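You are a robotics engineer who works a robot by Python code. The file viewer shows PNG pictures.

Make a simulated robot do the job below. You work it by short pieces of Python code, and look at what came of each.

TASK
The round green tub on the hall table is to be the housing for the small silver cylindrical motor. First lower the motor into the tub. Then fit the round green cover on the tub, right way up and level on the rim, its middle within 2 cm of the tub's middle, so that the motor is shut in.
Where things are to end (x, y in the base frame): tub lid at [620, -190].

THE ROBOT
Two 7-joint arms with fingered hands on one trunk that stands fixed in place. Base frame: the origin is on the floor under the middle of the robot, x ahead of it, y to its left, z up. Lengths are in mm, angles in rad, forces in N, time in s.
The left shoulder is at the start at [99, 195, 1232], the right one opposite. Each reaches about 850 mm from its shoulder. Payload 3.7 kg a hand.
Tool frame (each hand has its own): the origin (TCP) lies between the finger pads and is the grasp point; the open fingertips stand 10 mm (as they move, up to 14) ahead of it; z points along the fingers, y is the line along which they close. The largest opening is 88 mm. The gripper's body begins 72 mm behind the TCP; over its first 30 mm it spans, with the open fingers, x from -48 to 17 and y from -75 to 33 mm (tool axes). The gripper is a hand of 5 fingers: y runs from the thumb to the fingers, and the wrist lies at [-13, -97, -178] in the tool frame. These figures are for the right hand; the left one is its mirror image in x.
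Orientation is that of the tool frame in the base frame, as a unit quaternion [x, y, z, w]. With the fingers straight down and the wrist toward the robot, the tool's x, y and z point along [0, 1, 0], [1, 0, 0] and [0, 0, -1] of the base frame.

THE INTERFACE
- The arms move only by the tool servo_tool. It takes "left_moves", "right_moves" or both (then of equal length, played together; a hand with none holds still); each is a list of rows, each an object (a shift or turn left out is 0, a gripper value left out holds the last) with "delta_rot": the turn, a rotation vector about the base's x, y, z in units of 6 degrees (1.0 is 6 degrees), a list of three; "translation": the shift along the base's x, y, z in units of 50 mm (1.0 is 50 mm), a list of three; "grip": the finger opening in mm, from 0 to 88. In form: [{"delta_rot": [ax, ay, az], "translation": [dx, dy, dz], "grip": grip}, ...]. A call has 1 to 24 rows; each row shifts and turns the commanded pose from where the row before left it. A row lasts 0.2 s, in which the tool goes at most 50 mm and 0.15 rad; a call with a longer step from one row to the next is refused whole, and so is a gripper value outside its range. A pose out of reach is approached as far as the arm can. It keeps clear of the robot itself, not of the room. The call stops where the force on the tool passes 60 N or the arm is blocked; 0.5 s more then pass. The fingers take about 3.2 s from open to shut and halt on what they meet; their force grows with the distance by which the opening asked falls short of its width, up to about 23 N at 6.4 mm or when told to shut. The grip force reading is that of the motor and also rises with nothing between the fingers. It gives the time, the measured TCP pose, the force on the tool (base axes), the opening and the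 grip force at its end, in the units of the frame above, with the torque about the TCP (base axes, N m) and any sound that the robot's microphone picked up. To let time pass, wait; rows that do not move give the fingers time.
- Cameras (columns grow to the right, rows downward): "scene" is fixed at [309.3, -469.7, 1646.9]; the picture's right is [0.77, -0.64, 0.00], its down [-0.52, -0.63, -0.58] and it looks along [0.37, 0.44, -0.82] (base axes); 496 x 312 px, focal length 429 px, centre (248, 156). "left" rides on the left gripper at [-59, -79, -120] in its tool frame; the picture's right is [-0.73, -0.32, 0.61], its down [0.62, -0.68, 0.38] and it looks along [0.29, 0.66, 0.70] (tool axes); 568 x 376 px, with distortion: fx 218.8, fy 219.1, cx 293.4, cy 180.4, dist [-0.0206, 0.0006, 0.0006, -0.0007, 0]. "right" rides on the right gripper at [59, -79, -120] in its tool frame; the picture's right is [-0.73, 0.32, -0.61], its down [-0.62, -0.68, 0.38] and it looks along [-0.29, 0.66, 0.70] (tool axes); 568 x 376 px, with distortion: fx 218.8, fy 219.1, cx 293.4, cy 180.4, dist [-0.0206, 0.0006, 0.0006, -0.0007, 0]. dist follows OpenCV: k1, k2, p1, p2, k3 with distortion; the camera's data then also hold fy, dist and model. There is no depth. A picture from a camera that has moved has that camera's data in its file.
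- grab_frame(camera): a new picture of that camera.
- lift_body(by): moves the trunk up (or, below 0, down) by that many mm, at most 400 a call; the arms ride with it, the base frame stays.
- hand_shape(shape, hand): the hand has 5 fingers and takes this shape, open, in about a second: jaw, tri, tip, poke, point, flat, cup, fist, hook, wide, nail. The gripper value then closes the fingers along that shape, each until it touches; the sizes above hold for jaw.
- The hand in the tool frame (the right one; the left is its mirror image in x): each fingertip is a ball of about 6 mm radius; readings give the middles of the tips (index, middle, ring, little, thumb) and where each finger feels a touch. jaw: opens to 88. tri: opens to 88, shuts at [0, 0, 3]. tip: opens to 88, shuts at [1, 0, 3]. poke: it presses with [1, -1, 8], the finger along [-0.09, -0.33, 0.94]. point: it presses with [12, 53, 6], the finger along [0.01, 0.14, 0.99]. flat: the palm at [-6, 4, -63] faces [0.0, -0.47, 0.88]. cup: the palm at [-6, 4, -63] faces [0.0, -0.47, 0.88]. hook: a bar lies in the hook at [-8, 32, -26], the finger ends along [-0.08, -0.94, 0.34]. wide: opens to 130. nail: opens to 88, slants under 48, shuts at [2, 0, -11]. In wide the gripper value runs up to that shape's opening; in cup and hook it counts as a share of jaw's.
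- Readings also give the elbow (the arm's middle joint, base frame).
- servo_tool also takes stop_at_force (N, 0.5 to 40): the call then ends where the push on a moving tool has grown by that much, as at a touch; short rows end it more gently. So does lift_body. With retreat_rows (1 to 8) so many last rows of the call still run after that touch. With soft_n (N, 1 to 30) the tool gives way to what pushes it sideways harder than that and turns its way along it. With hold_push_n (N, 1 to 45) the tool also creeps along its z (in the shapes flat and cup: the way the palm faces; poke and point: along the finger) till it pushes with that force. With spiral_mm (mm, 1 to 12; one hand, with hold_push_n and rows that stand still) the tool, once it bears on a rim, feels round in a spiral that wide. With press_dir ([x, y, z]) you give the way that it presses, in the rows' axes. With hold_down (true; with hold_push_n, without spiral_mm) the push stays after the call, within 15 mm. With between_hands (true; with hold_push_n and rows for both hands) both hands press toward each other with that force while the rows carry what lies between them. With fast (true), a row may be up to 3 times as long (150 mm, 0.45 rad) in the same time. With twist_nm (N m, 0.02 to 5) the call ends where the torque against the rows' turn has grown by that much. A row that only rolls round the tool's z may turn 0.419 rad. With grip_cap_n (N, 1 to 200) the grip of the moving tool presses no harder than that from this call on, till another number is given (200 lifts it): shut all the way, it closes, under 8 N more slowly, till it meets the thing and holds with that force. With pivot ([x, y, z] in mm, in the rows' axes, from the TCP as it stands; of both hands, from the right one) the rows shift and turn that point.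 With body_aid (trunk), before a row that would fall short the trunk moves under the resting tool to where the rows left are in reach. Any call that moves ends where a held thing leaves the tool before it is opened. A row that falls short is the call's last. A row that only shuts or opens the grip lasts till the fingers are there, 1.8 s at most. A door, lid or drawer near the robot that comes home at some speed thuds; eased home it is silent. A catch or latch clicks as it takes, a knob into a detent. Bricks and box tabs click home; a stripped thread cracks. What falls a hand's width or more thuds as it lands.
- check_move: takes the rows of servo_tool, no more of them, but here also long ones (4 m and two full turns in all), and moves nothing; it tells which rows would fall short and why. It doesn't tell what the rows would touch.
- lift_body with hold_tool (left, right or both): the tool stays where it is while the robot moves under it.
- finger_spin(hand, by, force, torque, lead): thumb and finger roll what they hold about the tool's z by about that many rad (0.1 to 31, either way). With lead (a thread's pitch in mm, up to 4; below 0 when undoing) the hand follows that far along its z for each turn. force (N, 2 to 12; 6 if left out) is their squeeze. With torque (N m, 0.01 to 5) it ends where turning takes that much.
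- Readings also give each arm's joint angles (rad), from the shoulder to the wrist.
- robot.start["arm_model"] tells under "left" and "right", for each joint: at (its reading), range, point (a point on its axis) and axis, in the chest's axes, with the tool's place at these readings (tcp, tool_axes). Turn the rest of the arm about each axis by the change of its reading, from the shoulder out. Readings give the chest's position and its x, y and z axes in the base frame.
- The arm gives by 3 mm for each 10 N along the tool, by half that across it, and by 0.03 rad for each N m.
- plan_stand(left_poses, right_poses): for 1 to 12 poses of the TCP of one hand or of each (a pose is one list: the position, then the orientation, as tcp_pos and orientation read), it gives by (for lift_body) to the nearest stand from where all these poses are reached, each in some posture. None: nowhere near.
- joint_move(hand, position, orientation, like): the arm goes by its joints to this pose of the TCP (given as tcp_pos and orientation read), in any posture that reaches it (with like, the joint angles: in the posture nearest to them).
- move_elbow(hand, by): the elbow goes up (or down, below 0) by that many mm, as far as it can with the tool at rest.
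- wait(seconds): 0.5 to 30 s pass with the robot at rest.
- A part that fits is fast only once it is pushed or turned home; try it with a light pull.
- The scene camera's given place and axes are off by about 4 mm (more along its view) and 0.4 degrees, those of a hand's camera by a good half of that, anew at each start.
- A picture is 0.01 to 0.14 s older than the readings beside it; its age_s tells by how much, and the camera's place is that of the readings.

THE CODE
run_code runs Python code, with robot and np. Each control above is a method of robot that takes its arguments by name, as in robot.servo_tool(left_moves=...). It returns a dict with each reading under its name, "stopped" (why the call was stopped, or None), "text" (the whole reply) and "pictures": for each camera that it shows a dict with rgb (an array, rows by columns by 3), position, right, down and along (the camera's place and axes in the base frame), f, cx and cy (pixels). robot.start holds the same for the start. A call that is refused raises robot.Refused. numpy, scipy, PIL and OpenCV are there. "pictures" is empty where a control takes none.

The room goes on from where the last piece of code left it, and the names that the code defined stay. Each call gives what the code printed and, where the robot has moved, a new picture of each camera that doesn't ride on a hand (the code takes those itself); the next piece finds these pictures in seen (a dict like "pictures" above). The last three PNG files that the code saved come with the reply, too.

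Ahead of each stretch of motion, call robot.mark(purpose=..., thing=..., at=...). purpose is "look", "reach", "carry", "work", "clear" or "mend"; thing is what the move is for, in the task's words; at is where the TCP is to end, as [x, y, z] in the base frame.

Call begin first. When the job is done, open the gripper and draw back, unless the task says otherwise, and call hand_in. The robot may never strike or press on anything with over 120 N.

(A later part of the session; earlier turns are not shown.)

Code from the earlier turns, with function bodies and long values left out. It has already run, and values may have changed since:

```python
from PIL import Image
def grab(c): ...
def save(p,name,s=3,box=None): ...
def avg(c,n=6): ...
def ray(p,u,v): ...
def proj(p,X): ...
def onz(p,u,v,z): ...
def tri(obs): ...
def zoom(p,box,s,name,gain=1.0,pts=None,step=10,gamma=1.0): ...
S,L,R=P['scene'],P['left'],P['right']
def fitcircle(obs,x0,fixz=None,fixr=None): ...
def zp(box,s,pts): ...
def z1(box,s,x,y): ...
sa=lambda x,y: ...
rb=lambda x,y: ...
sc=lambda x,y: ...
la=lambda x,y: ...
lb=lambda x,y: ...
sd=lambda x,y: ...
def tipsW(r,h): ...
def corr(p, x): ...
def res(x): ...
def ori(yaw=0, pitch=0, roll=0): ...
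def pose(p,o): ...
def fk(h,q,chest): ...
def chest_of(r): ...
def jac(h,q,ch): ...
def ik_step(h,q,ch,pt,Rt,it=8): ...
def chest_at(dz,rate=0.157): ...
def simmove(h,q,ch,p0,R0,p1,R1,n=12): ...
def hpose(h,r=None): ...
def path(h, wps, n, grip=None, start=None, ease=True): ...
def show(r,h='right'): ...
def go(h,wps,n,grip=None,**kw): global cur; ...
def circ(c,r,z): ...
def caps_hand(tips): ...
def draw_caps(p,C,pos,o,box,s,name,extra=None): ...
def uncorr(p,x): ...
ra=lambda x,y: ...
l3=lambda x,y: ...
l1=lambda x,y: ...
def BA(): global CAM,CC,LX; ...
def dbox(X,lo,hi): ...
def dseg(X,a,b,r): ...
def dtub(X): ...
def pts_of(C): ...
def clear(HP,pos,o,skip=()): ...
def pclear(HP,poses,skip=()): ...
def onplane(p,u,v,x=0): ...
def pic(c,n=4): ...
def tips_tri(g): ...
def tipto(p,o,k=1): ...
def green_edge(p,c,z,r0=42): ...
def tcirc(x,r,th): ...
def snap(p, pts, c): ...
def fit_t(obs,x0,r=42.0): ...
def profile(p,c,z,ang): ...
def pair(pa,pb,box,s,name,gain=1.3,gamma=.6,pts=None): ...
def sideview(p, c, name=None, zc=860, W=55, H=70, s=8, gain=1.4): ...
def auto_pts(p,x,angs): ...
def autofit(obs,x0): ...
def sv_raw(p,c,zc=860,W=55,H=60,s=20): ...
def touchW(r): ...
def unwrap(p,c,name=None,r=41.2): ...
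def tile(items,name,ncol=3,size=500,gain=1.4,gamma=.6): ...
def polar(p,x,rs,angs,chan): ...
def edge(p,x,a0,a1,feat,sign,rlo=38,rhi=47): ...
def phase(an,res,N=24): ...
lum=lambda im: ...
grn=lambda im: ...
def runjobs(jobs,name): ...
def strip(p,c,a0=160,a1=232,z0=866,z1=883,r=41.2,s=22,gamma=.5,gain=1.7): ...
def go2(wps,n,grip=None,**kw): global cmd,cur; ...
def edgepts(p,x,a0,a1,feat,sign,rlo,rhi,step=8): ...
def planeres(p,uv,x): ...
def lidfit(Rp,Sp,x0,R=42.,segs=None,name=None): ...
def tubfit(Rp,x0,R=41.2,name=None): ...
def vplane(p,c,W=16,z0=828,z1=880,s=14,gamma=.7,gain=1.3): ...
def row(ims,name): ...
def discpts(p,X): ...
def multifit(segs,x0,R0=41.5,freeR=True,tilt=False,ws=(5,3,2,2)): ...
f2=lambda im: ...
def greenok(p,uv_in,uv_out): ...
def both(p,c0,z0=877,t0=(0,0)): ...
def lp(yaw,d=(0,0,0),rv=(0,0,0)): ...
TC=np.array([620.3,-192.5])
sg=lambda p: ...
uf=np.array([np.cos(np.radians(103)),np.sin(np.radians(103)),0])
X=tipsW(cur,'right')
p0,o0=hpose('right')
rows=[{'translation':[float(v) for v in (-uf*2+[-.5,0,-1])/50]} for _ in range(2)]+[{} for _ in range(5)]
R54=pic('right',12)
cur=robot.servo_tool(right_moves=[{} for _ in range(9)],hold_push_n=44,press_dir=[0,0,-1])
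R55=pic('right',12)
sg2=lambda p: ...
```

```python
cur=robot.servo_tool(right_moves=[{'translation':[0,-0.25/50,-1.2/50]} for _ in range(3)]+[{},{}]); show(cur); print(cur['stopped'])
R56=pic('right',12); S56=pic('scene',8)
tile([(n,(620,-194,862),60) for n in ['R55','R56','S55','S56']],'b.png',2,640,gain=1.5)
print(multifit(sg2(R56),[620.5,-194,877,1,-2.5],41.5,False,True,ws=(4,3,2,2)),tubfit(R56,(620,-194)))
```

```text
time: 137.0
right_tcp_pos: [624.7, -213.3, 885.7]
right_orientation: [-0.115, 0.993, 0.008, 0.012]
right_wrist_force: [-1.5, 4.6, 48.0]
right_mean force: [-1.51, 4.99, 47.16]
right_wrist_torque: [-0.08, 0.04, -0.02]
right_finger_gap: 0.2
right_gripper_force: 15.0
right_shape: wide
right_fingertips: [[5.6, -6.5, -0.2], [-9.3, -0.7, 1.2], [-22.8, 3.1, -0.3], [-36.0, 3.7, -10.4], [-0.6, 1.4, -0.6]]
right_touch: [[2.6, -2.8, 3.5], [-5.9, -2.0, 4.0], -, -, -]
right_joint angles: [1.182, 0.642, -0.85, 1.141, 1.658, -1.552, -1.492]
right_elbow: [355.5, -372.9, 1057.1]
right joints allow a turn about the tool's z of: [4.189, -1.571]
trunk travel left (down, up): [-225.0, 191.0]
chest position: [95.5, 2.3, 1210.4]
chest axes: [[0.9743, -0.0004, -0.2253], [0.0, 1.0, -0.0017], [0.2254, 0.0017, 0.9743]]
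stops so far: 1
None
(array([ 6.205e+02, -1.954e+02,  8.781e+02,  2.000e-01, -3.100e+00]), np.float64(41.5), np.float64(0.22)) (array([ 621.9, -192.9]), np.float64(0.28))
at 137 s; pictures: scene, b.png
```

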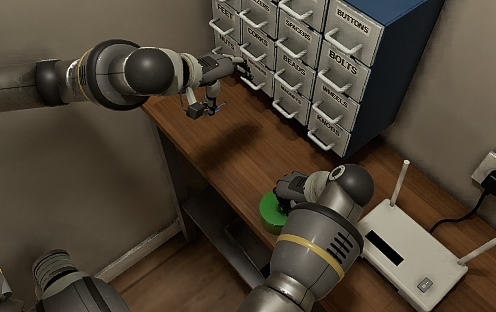

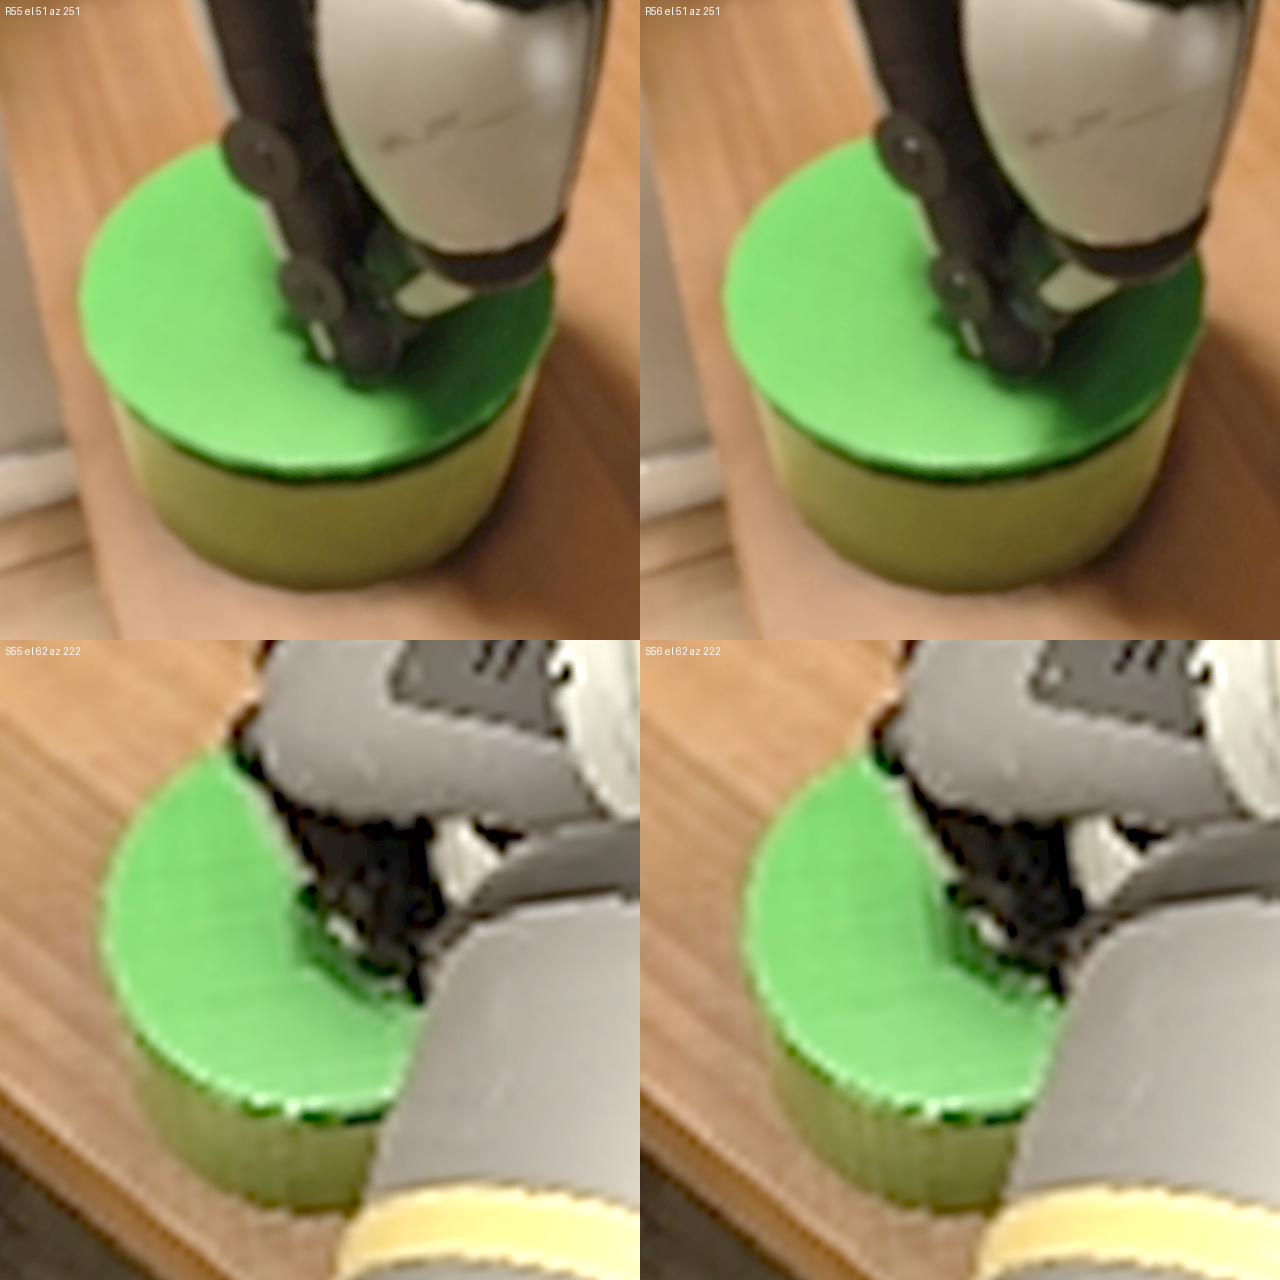

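```python
p0,o0=hpose('right'); st=(p0+[0,-3,-22],o0)
end=np.array([520,-290,985.]); oE=ori(55,15,0)
rows0=[{'translation':[0,0.1/50*d,d/50]} for d in (4,7,10,14)]
st=(st[0]+[0,3.5,35],o0)
rows1,poses=path('right',[(st[0]+[-3,-3,25],o0),(end,oE)],12,88,start=st,ease=False)
for r_ in rows1[:1]: r_.pop('grip')
print(robot.check_move(right_moves=rows0+rows1)['text'])
robot.mark(purpose='clear',thing='round green cover',at=[float(v) for v in end])
cur=robot.servo_tool(right_moves=rows0+rows1+[{'grip':88}]); print(cur['text'])
R57=pic('right',4); R57=pic('right',16); S57=pic('scene',16)
tile([(n,(620,-194,858),60) for n in ['R57','S57']],'b.png',2,760,gain=1.5)
Image.fromarray(R57['rgb']).resize((1136,752)).save('a.png')
```

```text
every row is in reach
right fingertips at the last pose, as now bent (base frame): [[510.0, -294.0, 978.0], [525.0, -299.0, 978.0], [538.0, -304.0, 979.0], [548.0, -312.0, 989.0], [520.0, -292.0, 980.0]]
time: 141.3
left_tcp_pos: [646.1, -18.3, 1046.8]
left_orientation: [0.676, 0.722, 0.106, 0.097]
left_wrist_force: [-0.6, 0.2, 0.9]
left_wrist_torque: [0.01, -0.02, 0.01]
left_finger_gap: 87.6
left_gripper_force: 0.0
left_shape: jaw
left_fingertips: [[-4.9, 50.0, 2.3], [9.8, 50.4, 3.7], [22.6, 49.8, 0.0], [36.0, 47.7, -15.8], [-0.1, -49.8, 0.8]]
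left_joint angles: [1.216, 0.19, -0.932, 1.831, 0.124, -1.749, 0.99]
left_elbow: [406.2, 233.0, 1035.1]
right_tcp_pos: [518.4, -292.0, 980.5]
right_orientation: [0.3, 0.946, 0.123, 0.026]
right_wrist_force: [0.6, -0.2, -0.5]
right_wrist_torque: [-0.03, 0.03, 0.03]
right_finger_gap: 87.4
right_gripper_force: 0.1
right_shape: wide
right_fingertips: [[4.4, 45.7, 3.1], [-8.6, 50.2, 3.1], [-23.0, 49.5, 0.2], [-35.9, 47.6, -15.3], [-0.3, -50.4, 1.9]]
right_joint angles: [0.564, 1.424, -0.469, 1.96, 1.99, -0.771, -0.773]
right_elbow: [162.9, -523.4, 1155.0]
right joints allow a turn about the tool's z of: [0.349, -2.793]
trunk travel left (down, up): [-225.0, 191.0]
chest position: [99.0, -0.3, 1208.3]
chest axes: [[0.9729, 0.0, -0.2311], [0.0, 1.0, 0.0], [0.2311, 0.0, 0.9729]]
stops so far: 1
at 141 s; pictures: scene, b.png, a.png
```

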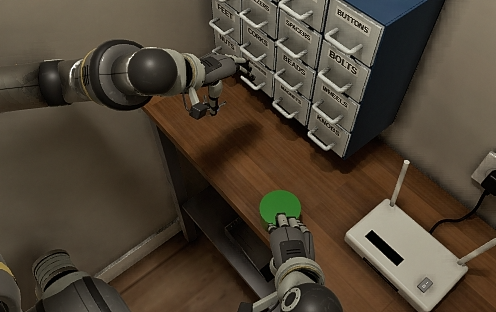

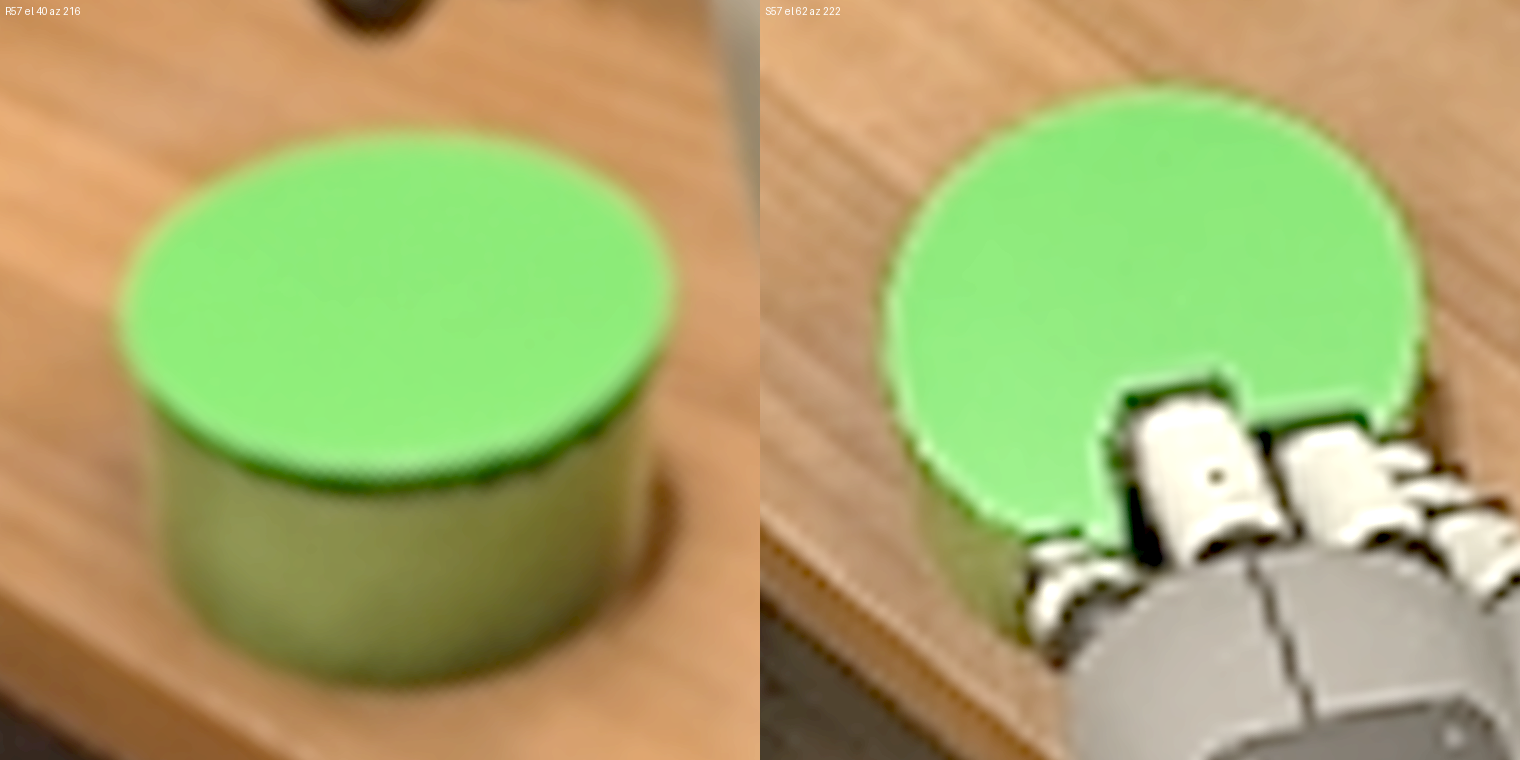

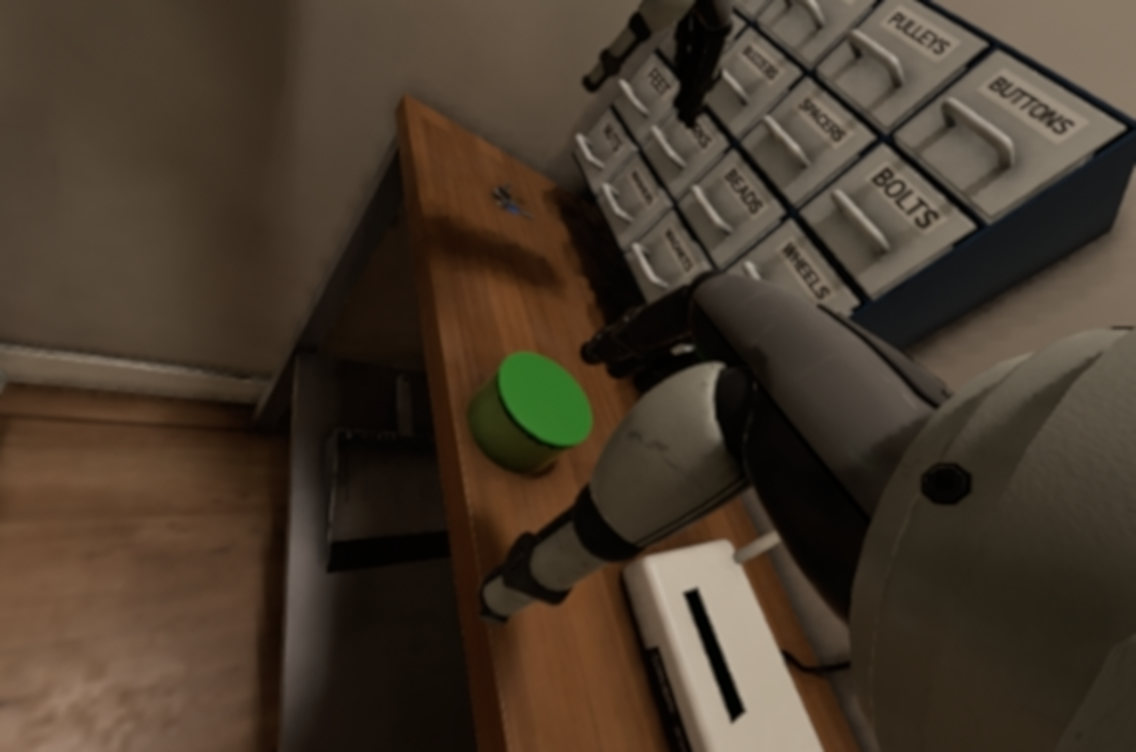

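```python
print(multifit([(R57,-80,152,grn),(R57,165,268,lum),(S57,-55,160,grn)],[621,-194,877,1,-3],41.5,False,True,ws=(4,3,2,2)))
print(multifit([(R57,0,360,grn)],[621,-194,877,1,-3],42,False,True,ws=(4,3,2,2)), tubfit(R57,(621,-193)))
out=Image.new('RGB',(992*2,624))
for i,p in enumerate((S,S57)): out.paste(Image.fromarray(p['rgb']).resize((992,624),Image.BICUBIC),(992*i,0))
out.save('a.png')
```

```text
(array([ 622.2, -195. ,  875.4,    2.4,   -2.7]), np.float64(41.5), np.float64(0.52))
(array([ 622.9, -194.9,  874.6,    2.1,   -2.8]), np.float64(42.0), np.float64(0.5)) (array([ 622.6, -195.5]), np.float64(0.57))
at 141 s; pictures: a.png
```

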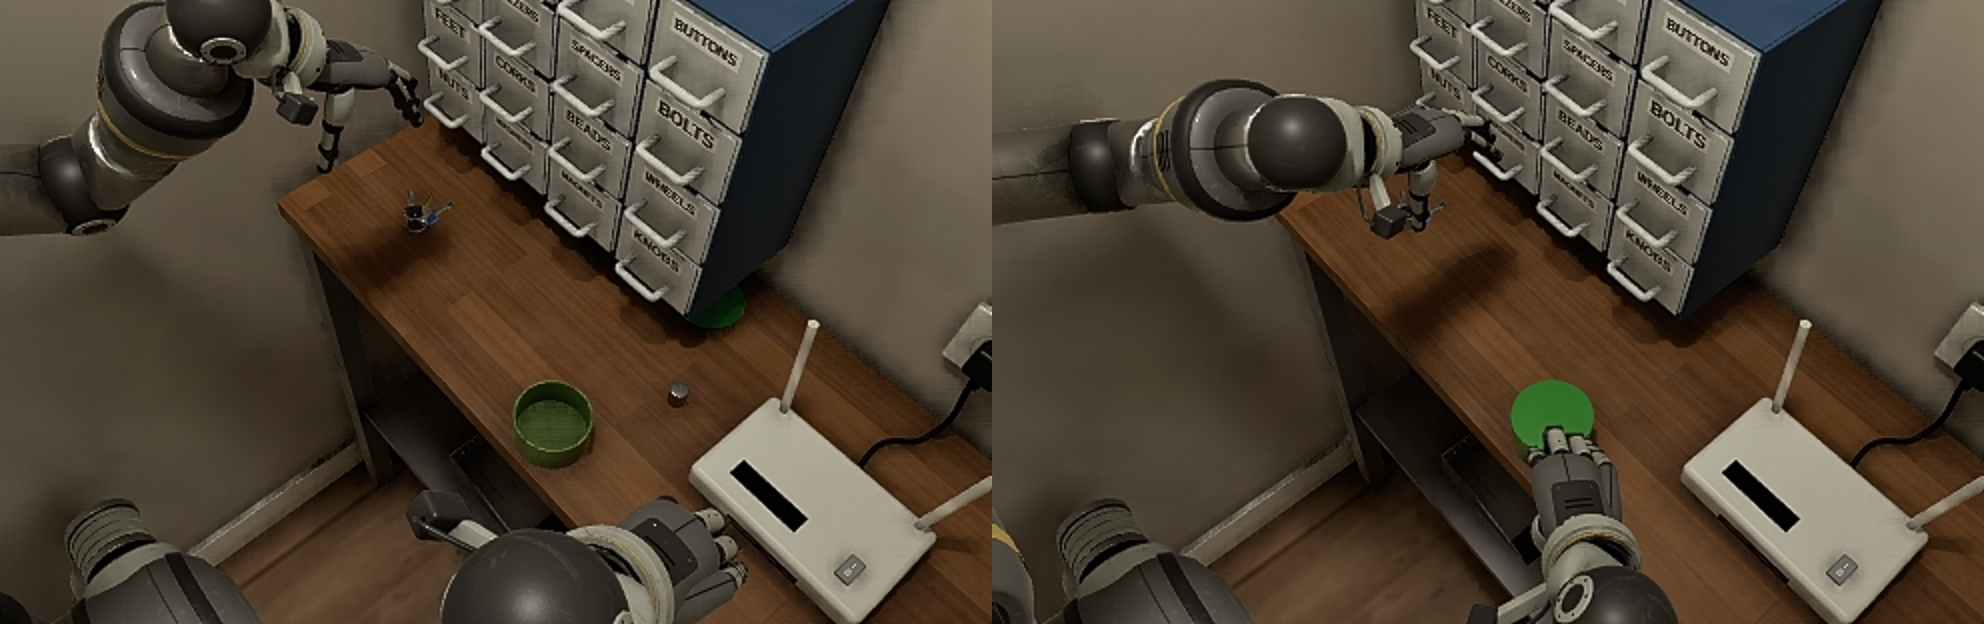

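Request:
hand_in()

```text
Handed in.
```

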